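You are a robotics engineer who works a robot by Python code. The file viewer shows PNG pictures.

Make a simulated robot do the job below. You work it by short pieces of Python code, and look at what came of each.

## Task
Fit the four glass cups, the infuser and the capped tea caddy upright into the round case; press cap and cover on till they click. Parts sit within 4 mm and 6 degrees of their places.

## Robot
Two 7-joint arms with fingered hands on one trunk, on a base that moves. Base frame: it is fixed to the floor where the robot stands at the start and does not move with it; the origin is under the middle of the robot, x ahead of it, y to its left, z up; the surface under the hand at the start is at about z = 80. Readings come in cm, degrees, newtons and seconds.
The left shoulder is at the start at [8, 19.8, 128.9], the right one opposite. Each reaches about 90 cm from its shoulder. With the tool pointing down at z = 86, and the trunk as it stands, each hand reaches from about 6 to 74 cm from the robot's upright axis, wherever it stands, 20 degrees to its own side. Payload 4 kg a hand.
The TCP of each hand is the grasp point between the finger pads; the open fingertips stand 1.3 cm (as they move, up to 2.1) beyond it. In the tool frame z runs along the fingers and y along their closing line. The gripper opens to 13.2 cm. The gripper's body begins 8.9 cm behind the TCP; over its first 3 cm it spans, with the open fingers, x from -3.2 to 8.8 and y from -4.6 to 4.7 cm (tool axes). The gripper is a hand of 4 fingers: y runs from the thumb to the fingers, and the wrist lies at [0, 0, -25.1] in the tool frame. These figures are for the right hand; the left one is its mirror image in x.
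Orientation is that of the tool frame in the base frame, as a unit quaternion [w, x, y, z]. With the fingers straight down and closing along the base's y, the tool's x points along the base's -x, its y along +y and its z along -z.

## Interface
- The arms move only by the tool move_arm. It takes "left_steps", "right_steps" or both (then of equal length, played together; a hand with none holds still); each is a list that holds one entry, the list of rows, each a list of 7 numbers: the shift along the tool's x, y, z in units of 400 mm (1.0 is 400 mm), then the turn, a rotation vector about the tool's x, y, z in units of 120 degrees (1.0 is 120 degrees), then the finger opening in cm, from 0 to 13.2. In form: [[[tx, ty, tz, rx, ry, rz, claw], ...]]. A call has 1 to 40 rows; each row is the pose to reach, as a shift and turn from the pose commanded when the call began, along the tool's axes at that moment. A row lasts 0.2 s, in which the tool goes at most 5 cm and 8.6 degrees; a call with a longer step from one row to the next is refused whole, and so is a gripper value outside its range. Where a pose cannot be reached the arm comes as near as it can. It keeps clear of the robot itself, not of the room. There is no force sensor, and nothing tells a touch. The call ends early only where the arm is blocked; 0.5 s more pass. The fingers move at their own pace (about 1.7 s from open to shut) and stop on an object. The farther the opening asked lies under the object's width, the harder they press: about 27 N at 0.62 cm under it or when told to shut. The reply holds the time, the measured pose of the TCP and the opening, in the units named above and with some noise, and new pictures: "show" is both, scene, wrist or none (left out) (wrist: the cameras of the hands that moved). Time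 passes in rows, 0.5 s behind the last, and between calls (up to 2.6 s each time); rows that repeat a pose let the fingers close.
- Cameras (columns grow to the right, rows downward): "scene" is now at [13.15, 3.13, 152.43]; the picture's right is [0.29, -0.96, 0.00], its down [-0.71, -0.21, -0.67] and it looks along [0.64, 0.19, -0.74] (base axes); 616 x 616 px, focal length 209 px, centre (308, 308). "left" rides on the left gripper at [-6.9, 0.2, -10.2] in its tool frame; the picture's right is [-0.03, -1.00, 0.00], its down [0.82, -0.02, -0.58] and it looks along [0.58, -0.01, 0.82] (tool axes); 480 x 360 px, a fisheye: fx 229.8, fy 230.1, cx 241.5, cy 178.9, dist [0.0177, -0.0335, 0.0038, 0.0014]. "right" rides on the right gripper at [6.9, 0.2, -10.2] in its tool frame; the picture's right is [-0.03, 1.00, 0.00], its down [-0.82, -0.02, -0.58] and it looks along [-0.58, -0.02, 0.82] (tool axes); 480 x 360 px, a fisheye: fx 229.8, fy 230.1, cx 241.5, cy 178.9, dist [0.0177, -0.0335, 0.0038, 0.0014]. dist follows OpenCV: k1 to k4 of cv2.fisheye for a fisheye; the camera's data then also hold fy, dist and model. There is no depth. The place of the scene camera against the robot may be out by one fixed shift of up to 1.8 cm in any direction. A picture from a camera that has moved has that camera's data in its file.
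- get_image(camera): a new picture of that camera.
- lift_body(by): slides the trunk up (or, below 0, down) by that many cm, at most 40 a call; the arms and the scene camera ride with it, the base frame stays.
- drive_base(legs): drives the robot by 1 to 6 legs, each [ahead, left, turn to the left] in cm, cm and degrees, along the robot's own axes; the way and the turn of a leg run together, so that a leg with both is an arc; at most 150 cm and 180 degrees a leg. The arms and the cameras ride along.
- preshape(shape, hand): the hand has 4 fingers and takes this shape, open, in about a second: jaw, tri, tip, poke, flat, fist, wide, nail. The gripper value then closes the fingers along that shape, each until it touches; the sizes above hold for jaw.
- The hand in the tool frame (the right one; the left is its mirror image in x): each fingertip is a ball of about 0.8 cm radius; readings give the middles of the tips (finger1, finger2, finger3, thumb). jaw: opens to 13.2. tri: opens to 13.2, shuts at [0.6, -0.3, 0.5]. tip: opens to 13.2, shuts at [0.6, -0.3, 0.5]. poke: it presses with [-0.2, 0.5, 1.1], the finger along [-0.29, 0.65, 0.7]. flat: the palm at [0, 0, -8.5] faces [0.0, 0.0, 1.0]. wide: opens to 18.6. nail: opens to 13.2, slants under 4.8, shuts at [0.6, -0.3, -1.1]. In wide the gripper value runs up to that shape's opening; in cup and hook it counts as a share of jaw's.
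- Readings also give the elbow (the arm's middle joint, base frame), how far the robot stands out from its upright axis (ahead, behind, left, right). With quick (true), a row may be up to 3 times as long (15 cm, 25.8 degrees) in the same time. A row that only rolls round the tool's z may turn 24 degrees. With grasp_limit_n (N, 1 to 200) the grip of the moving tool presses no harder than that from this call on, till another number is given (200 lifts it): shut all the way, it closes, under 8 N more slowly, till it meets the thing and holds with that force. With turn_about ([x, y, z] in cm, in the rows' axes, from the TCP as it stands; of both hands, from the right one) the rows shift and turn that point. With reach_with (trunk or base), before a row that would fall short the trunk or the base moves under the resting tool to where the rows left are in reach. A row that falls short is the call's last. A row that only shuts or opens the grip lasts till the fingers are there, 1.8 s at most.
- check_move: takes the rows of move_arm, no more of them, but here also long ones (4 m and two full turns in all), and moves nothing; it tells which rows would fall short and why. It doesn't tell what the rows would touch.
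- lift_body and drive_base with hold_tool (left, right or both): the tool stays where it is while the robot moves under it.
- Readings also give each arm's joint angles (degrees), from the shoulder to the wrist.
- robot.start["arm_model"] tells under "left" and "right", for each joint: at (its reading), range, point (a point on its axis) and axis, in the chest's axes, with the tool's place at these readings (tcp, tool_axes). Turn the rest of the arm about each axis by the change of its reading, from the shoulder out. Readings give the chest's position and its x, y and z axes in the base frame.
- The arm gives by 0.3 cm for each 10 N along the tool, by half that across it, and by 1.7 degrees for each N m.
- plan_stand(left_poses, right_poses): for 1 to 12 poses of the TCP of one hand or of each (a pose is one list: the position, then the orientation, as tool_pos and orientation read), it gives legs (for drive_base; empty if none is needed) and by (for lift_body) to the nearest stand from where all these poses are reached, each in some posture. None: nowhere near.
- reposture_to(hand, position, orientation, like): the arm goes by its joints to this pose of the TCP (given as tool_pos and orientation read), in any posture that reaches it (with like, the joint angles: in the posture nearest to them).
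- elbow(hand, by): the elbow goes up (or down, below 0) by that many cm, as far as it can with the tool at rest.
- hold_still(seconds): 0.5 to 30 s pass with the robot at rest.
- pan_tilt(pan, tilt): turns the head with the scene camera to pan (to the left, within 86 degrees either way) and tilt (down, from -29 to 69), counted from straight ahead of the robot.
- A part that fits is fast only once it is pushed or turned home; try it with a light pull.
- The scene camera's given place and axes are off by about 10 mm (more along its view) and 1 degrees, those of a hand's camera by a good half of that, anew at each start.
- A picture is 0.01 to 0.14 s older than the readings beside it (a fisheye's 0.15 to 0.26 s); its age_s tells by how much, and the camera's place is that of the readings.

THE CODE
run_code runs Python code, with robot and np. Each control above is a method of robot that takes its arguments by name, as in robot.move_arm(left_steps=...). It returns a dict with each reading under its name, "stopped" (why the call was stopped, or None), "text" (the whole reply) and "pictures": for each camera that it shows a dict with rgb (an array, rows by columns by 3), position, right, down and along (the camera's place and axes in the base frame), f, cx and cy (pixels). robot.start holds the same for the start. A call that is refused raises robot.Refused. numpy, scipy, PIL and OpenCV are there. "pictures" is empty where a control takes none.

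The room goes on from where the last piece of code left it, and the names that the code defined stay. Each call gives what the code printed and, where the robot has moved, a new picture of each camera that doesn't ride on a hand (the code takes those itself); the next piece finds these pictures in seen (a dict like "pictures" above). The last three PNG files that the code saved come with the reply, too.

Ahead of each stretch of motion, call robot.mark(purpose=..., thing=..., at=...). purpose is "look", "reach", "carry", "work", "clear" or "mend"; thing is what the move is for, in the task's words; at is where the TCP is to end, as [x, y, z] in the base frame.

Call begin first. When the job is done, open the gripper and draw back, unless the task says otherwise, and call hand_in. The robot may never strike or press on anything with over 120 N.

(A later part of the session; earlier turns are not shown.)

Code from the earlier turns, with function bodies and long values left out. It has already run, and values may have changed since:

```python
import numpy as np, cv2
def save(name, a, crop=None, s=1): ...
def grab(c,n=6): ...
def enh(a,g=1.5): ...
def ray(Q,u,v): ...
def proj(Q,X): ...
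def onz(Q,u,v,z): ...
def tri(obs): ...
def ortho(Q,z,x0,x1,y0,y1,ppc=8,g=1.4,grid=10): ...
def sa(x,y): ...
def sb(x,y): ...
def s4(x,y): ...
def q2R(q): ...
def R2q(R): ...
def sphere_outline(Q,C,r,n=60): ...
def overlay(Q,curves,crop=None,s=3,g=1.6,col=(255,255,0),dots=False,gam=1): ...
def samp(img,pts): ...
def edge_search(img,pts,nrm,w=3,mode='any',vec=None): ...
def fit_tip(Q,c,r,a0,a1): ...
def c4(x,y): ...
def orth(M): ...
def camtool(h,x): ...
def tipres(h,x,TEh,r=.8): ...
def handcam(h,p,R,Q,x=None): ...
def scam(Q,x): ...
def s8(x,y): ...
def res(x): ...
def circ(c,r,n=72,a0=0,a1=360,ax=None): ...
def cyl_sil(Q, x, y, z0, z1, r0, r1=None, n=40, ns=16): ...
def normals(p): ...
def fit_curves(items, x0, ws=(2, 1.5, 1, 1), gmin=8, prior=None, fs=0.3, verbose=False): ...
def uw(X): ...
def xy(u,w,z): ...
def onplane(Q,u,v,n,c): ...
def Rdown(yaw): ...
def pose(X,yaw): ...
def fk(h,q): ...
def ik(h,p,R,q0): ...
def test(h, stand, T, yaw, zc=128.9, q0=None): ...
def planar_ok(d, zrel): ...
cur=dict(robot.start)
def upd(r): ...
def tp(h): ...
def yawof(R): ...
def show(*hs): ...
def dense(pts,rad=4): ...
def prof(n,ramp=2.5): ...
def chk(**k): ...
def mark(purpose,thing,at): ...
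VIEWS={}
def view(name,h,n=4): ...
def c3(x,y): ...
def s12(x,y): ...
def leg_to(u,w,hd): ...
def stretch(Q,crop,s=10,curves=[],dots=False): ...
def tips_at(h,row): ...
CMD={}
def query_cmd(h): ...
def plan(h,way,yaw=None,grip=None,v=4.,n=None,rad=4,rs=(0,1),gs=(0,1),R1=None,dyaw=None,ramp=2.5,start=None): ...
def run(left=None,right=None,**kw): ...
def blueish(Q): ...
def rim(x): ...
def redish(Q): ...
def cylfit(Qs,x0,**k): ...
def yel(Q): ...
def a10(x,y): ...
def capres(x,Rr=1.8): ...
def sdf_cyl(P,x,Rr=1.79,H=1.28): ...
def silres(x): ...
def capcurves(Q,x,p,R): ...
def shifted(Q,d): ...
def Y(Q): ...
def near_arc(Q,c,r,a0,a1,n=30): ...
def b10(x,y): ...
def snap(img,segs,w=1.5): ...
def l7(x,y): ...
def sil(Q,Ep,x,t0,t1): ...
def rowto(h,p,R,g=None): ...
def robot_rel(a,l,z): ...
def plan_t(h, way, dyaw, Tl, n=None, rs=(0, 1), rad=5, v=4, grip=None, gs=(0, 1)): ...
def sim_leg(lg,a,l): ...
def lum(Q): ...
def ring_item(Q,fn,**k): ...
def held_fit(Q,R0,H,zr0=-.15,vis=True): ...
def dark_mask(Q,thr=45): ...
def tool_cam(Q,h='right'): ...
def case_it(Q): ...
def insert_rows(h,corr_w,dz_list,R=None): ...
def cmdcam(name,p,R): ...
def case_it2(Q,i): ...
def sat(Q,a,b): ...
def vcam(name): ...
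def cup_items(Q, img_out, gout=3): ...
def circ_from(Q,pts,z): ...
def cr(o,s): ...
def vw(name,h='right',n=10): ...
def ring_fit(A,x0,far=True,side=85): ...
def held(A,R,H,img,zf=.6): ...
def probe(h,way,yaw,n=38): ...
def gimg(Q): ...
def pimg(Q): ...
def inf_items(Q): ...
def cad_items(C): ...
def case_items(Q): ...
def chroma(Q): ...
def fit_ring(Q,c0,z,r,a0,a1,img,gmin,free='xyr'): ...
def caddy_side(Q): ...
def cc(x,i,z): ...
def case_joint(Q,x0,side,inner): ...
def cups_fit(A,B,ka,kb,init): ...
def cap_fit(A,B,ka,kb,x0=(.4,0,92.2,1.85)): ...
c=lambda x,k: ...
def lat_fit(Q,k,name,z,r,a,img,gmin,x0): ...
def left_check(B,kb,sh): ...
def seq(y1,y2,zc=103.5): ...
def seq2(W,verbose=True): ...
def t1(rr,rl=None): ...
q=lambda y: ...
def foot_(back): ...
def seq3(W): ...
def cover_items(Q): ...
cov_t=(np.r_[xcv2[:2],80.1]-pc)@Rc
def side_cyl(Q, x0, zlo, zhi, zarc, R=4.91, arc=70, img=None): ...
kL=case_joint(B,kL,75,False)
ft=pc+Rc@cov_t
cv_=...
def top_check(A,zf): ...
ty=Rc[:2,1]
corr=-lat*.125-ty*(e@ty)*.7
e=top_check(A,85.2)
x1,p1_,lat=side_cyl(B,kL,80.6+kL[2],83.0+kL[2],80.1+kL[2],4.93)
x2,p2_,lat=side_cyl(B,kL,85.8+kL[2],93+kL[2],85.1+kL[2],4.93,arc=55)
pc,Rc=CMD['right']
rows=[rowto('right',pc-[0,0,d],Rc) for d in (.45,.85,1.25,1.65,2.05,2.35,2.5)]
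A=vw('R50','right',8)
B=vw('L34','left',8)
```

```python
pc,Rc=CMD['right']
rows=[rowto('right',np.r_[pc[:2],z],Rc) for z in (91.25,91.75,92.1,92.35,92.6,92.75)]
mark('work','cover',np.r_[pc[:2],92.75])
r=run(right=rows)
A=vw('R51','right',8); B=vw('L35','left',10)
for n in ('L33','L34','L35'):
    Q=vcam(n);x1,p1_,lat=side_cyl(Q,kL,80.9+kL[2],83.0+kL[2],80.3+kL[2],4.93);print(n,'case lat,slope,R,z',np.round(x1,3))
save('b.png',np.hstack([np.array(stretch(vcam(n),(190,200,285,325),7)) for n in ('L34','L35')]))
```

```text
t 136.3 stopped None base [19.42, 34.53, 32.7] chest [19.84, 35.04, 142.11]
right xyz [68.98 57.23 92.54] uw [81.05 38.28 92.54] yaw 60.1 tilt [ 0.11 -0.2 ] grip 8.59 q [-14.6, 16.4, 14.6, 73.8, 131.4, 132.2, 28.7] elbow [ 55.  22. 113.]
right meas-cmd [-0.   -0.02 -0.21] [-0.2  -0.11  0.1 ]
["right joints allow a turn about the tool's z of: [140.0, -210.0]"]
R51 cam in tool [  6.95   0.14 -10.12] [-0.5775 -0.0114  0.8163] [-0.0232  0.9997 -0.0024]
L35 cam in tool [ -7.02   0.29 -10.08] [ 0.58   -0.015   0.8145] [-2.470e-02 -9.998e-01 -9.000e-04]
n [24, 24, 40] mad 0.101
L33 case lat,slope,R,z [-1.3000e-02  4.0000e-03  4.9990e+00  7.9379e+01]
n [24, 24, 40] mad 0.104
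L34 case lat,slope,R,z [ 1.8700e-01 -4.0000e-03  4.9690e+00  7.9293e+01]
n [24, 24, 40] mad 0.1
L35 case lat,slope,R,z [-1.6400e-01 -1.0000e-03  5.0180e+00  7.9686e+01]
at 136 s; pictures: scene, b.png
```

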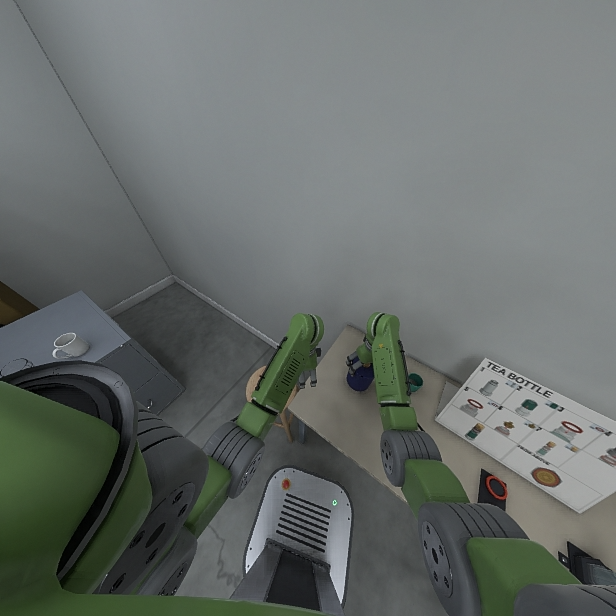

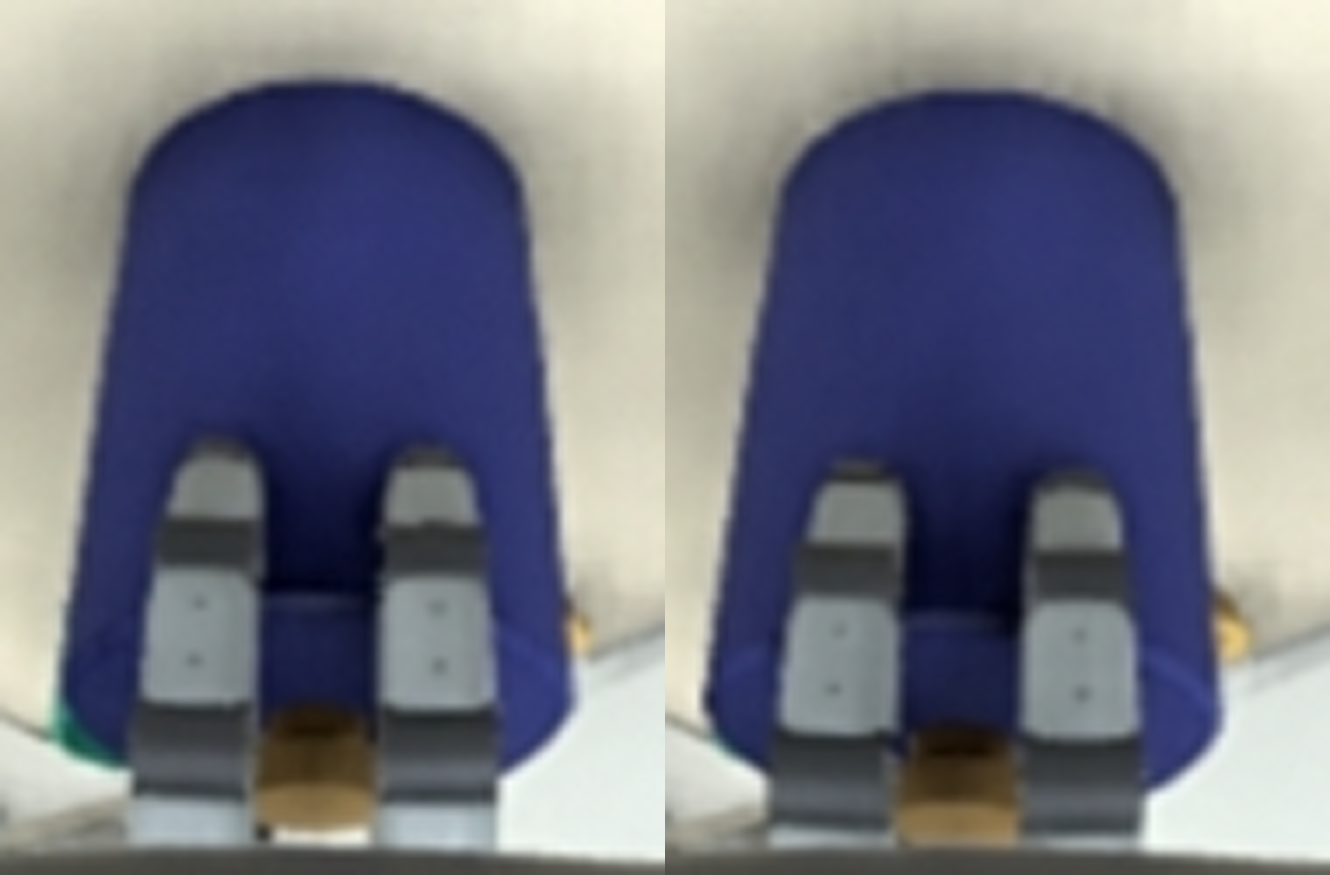

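```python
pc,Rc=CMD['right']
pd=np.r_[pc[:2],92.15]
mark('work','cover',pd)
r=run(right=[rowto('right',np.r_[pc[:2],z],Rc) for z in (92.55,92.35,92.15)])
A=vw('R52','right',4); B=vw('L36','left',8)
x1,p1_,lat=side_cyl(B,kL,80.9+kL[2],83.0+kL[2],80.2+kL[2],4.93);print('case lat,slope,R,z',np.round(x1,3))
away=np.array([64.5,41.,102.])
rows=[rowto('right',pd,Rc,12.0)]+plan('right',[pd+[0,0,8.5],away],yaw=65,rad=3,v=3.6,rs=(.4,1))
for w in rows[1:]: w[6]=12.0
print(len(rows),t1(rows))
print([np.round(pd+Rc@np.array(w[:3])*40,1).tolist() for w in rows])
```

```text
t 137.1 stopped None base [19.42, 34.52, 32.7] chest [19.83, 35.03, 142.12]
right xyz [68.94 57.28 92.04] uw [81.02 38.34 92.04] yaw 60.2 tilt [ 0.16 -0.04] grip 8.59 q [-14.6, 16.5, 14.0, 73.6, 132.3, 130.9, 29.5] elbow [ 55.  22. 113.]
right meas-cmd [-0.04  0.03 -0.11] [-0.04 -0.16  0.16]
["right joints allow a turn about the tool's z of: [140.0, -210.0]"]
R52 cam in tool [  6.9    0.11 -10.14] [-0.578  -0.0131  0.816 ] [-2.340e-02  9.997e-01 -5.000e-04]
L36 cam in tool [ -7.01   0.3  -10.07] [ 0.5801 -0.0151  0.8145] [-2.470e-02 -9.998e-01 -9.000e-04]
n [24, 24, 40] mad 0.101
case lat,slope,R,z [-3.9000e-02  6.0000e-03  5.0030e+00  7.9427e+01]
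11 every row is in reach
[[69.0, 57.3, 92.2], [69.0, 57.3, 92.8], [69.0, 57.3, 94.7], [69.0, 57.2, 97.9], [68.6, 55.8, 100.5], [67.7, 52.7, 101.0], [66.9, 49.6, 101.3], [66.0, 46.5, 101.5], [65.2, 43.5, 101.8], [64.7, 41.6, 101.9], [64.5, 41.0, 102.0]]
at 137 s; pictures: scene
```

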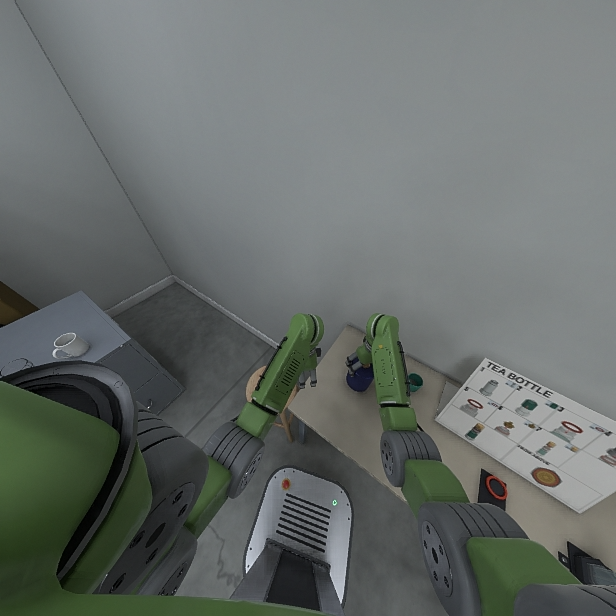

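```python
pd2=pd-[0,0,.13]
rows=[rowto('right',pd2,Rc),rowto('right',pd2,Rc,12.0)]+rows[1:]
print(t1(rows))
mark('clear','cover',away)
r=run(right=rows)
A=vw('R53','right',10); B=vw('L37','left',10)
x1,p1_,lat=side_cyl(B,kL,80.9+kL[2],88.0+kL[2],80.1+kL[2],4.93);print('case lat,slope,R,z',np.round(x1,3))
save('a.png',A['f32'].astype(np.uint8),None,2)
save('b.png',np.hstack([np.array(stretch(B,(190,200,285,325),7)),np.array(stretch(A,(205,170,300,295),7))]))
S=view('S41','scene');save('c.png',VIEWS['S41']['f32'].astype(np.uint8),(260,290,616,616),3)
```

```text
every row is in reach
t 141.1 stopped None base [19.42, 34.53, 32.7] chest [19.78, 34.95, 142.14]
right xyz [ 64.51  41.09 101.85] uw [ 72.7   23.76 101.85] yaw 65.1 tilt [-0.12  0.19] grip 12.06 q [-0.8, -29.6, 64.7, 83.1, 105.3, 164.8, -16.3] elbow [ 45.  14. 116.]
right meas-cmd [ 0.01  0.09 -0.15] [0.19 0.12 0.09]
["right joints allow a turn about the tool's z of: [180.0, -180.0]"]
R53 cam in tool [  7.03   0.42 -10.17] [-0.5774 -0.0148  0.8164] [-2.530e-02  9.997e-01  2.000e-04]
L37 cam in tool [ -6.99   0.31 -10.1 ] [ 0.5777 -0.0172  0.8161] [-0.0267 -0.9996 -0.0022]
n [24, 24, 40] mad 0.144
case lat,slope,R,z [-3.6000e-02  2.0000e-03  5.0500e+00  7.9403e+01]
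at 141 s; pictures: scene, a.png, b.png, c.png
```

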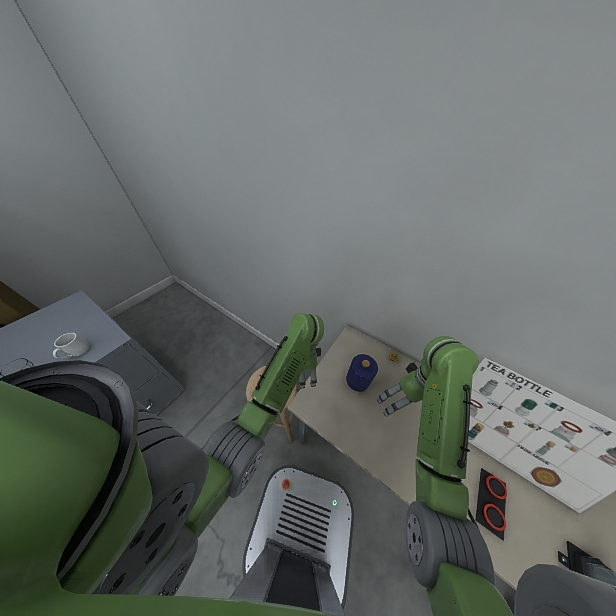

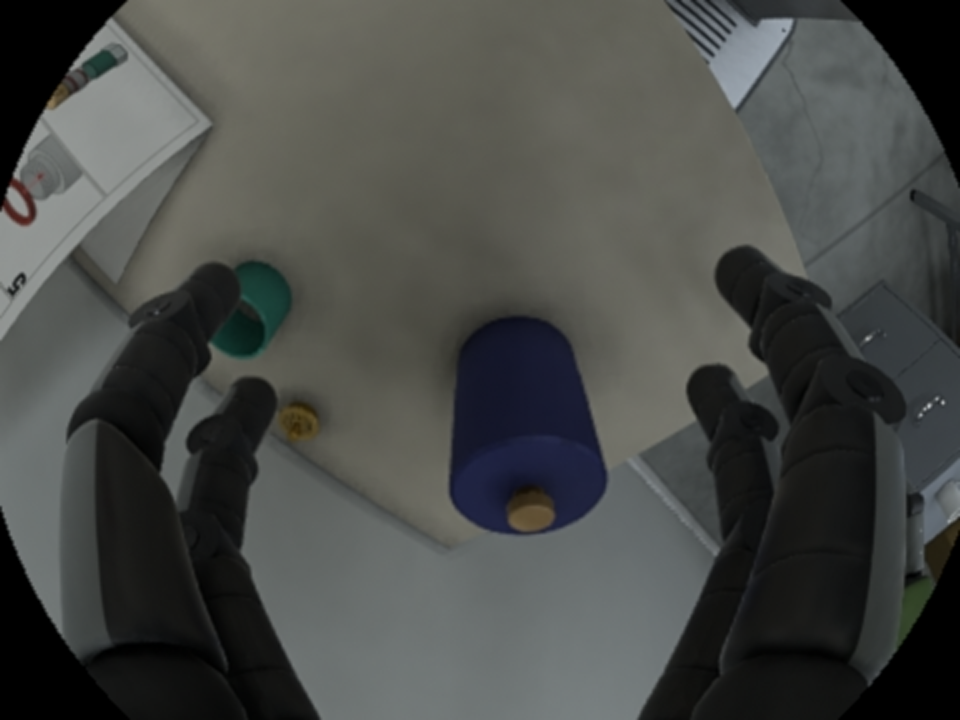

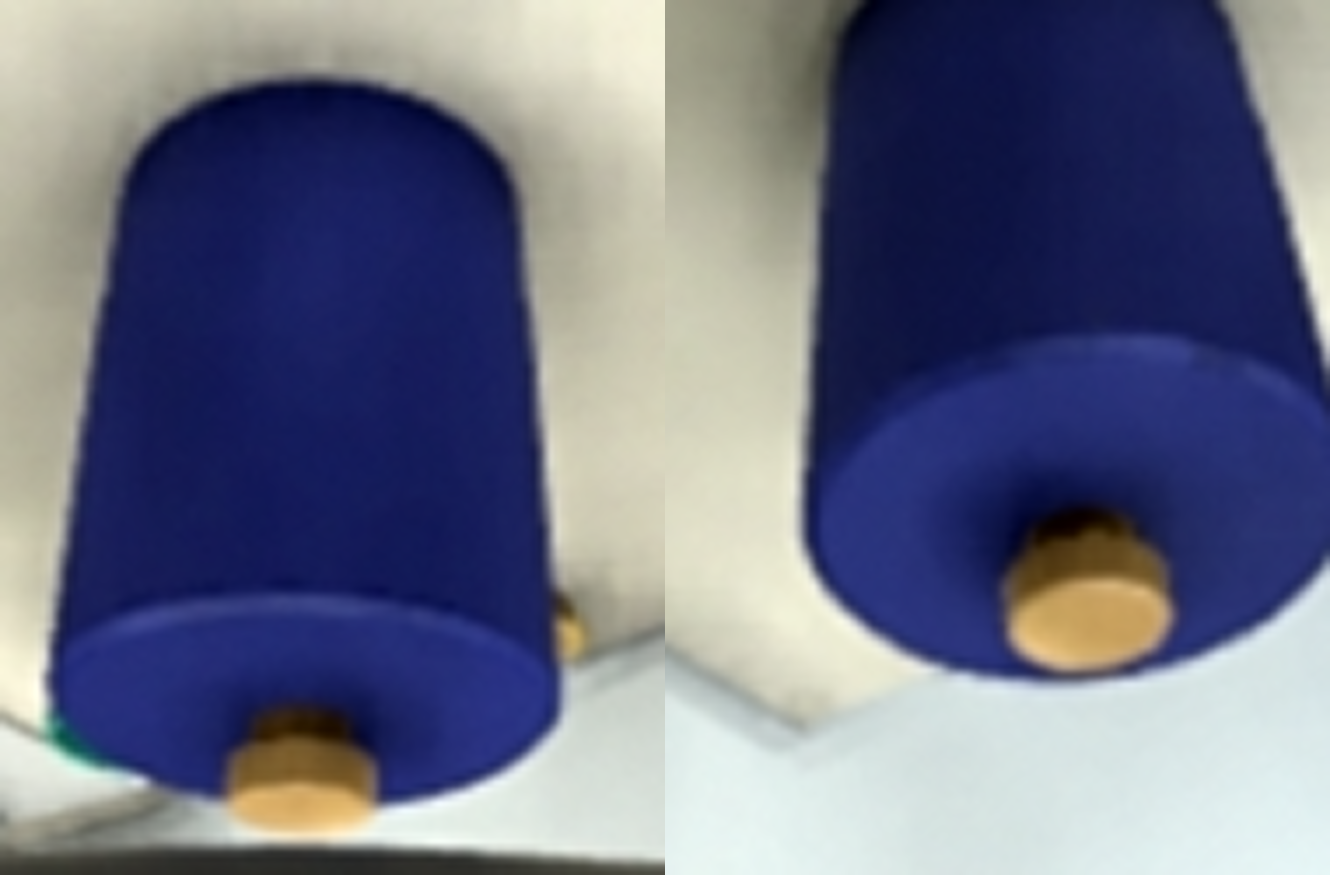

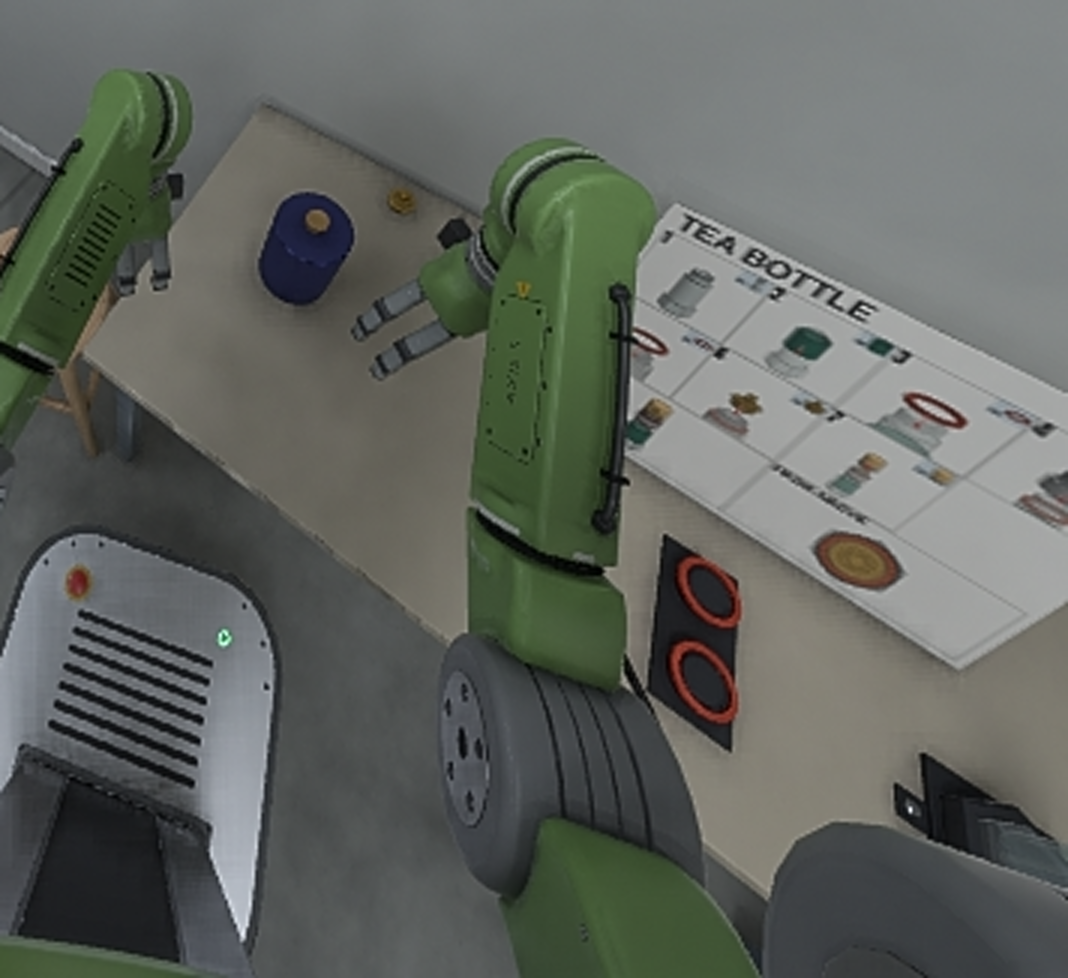

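Request:
hand_in()

```text
Handed in.
```

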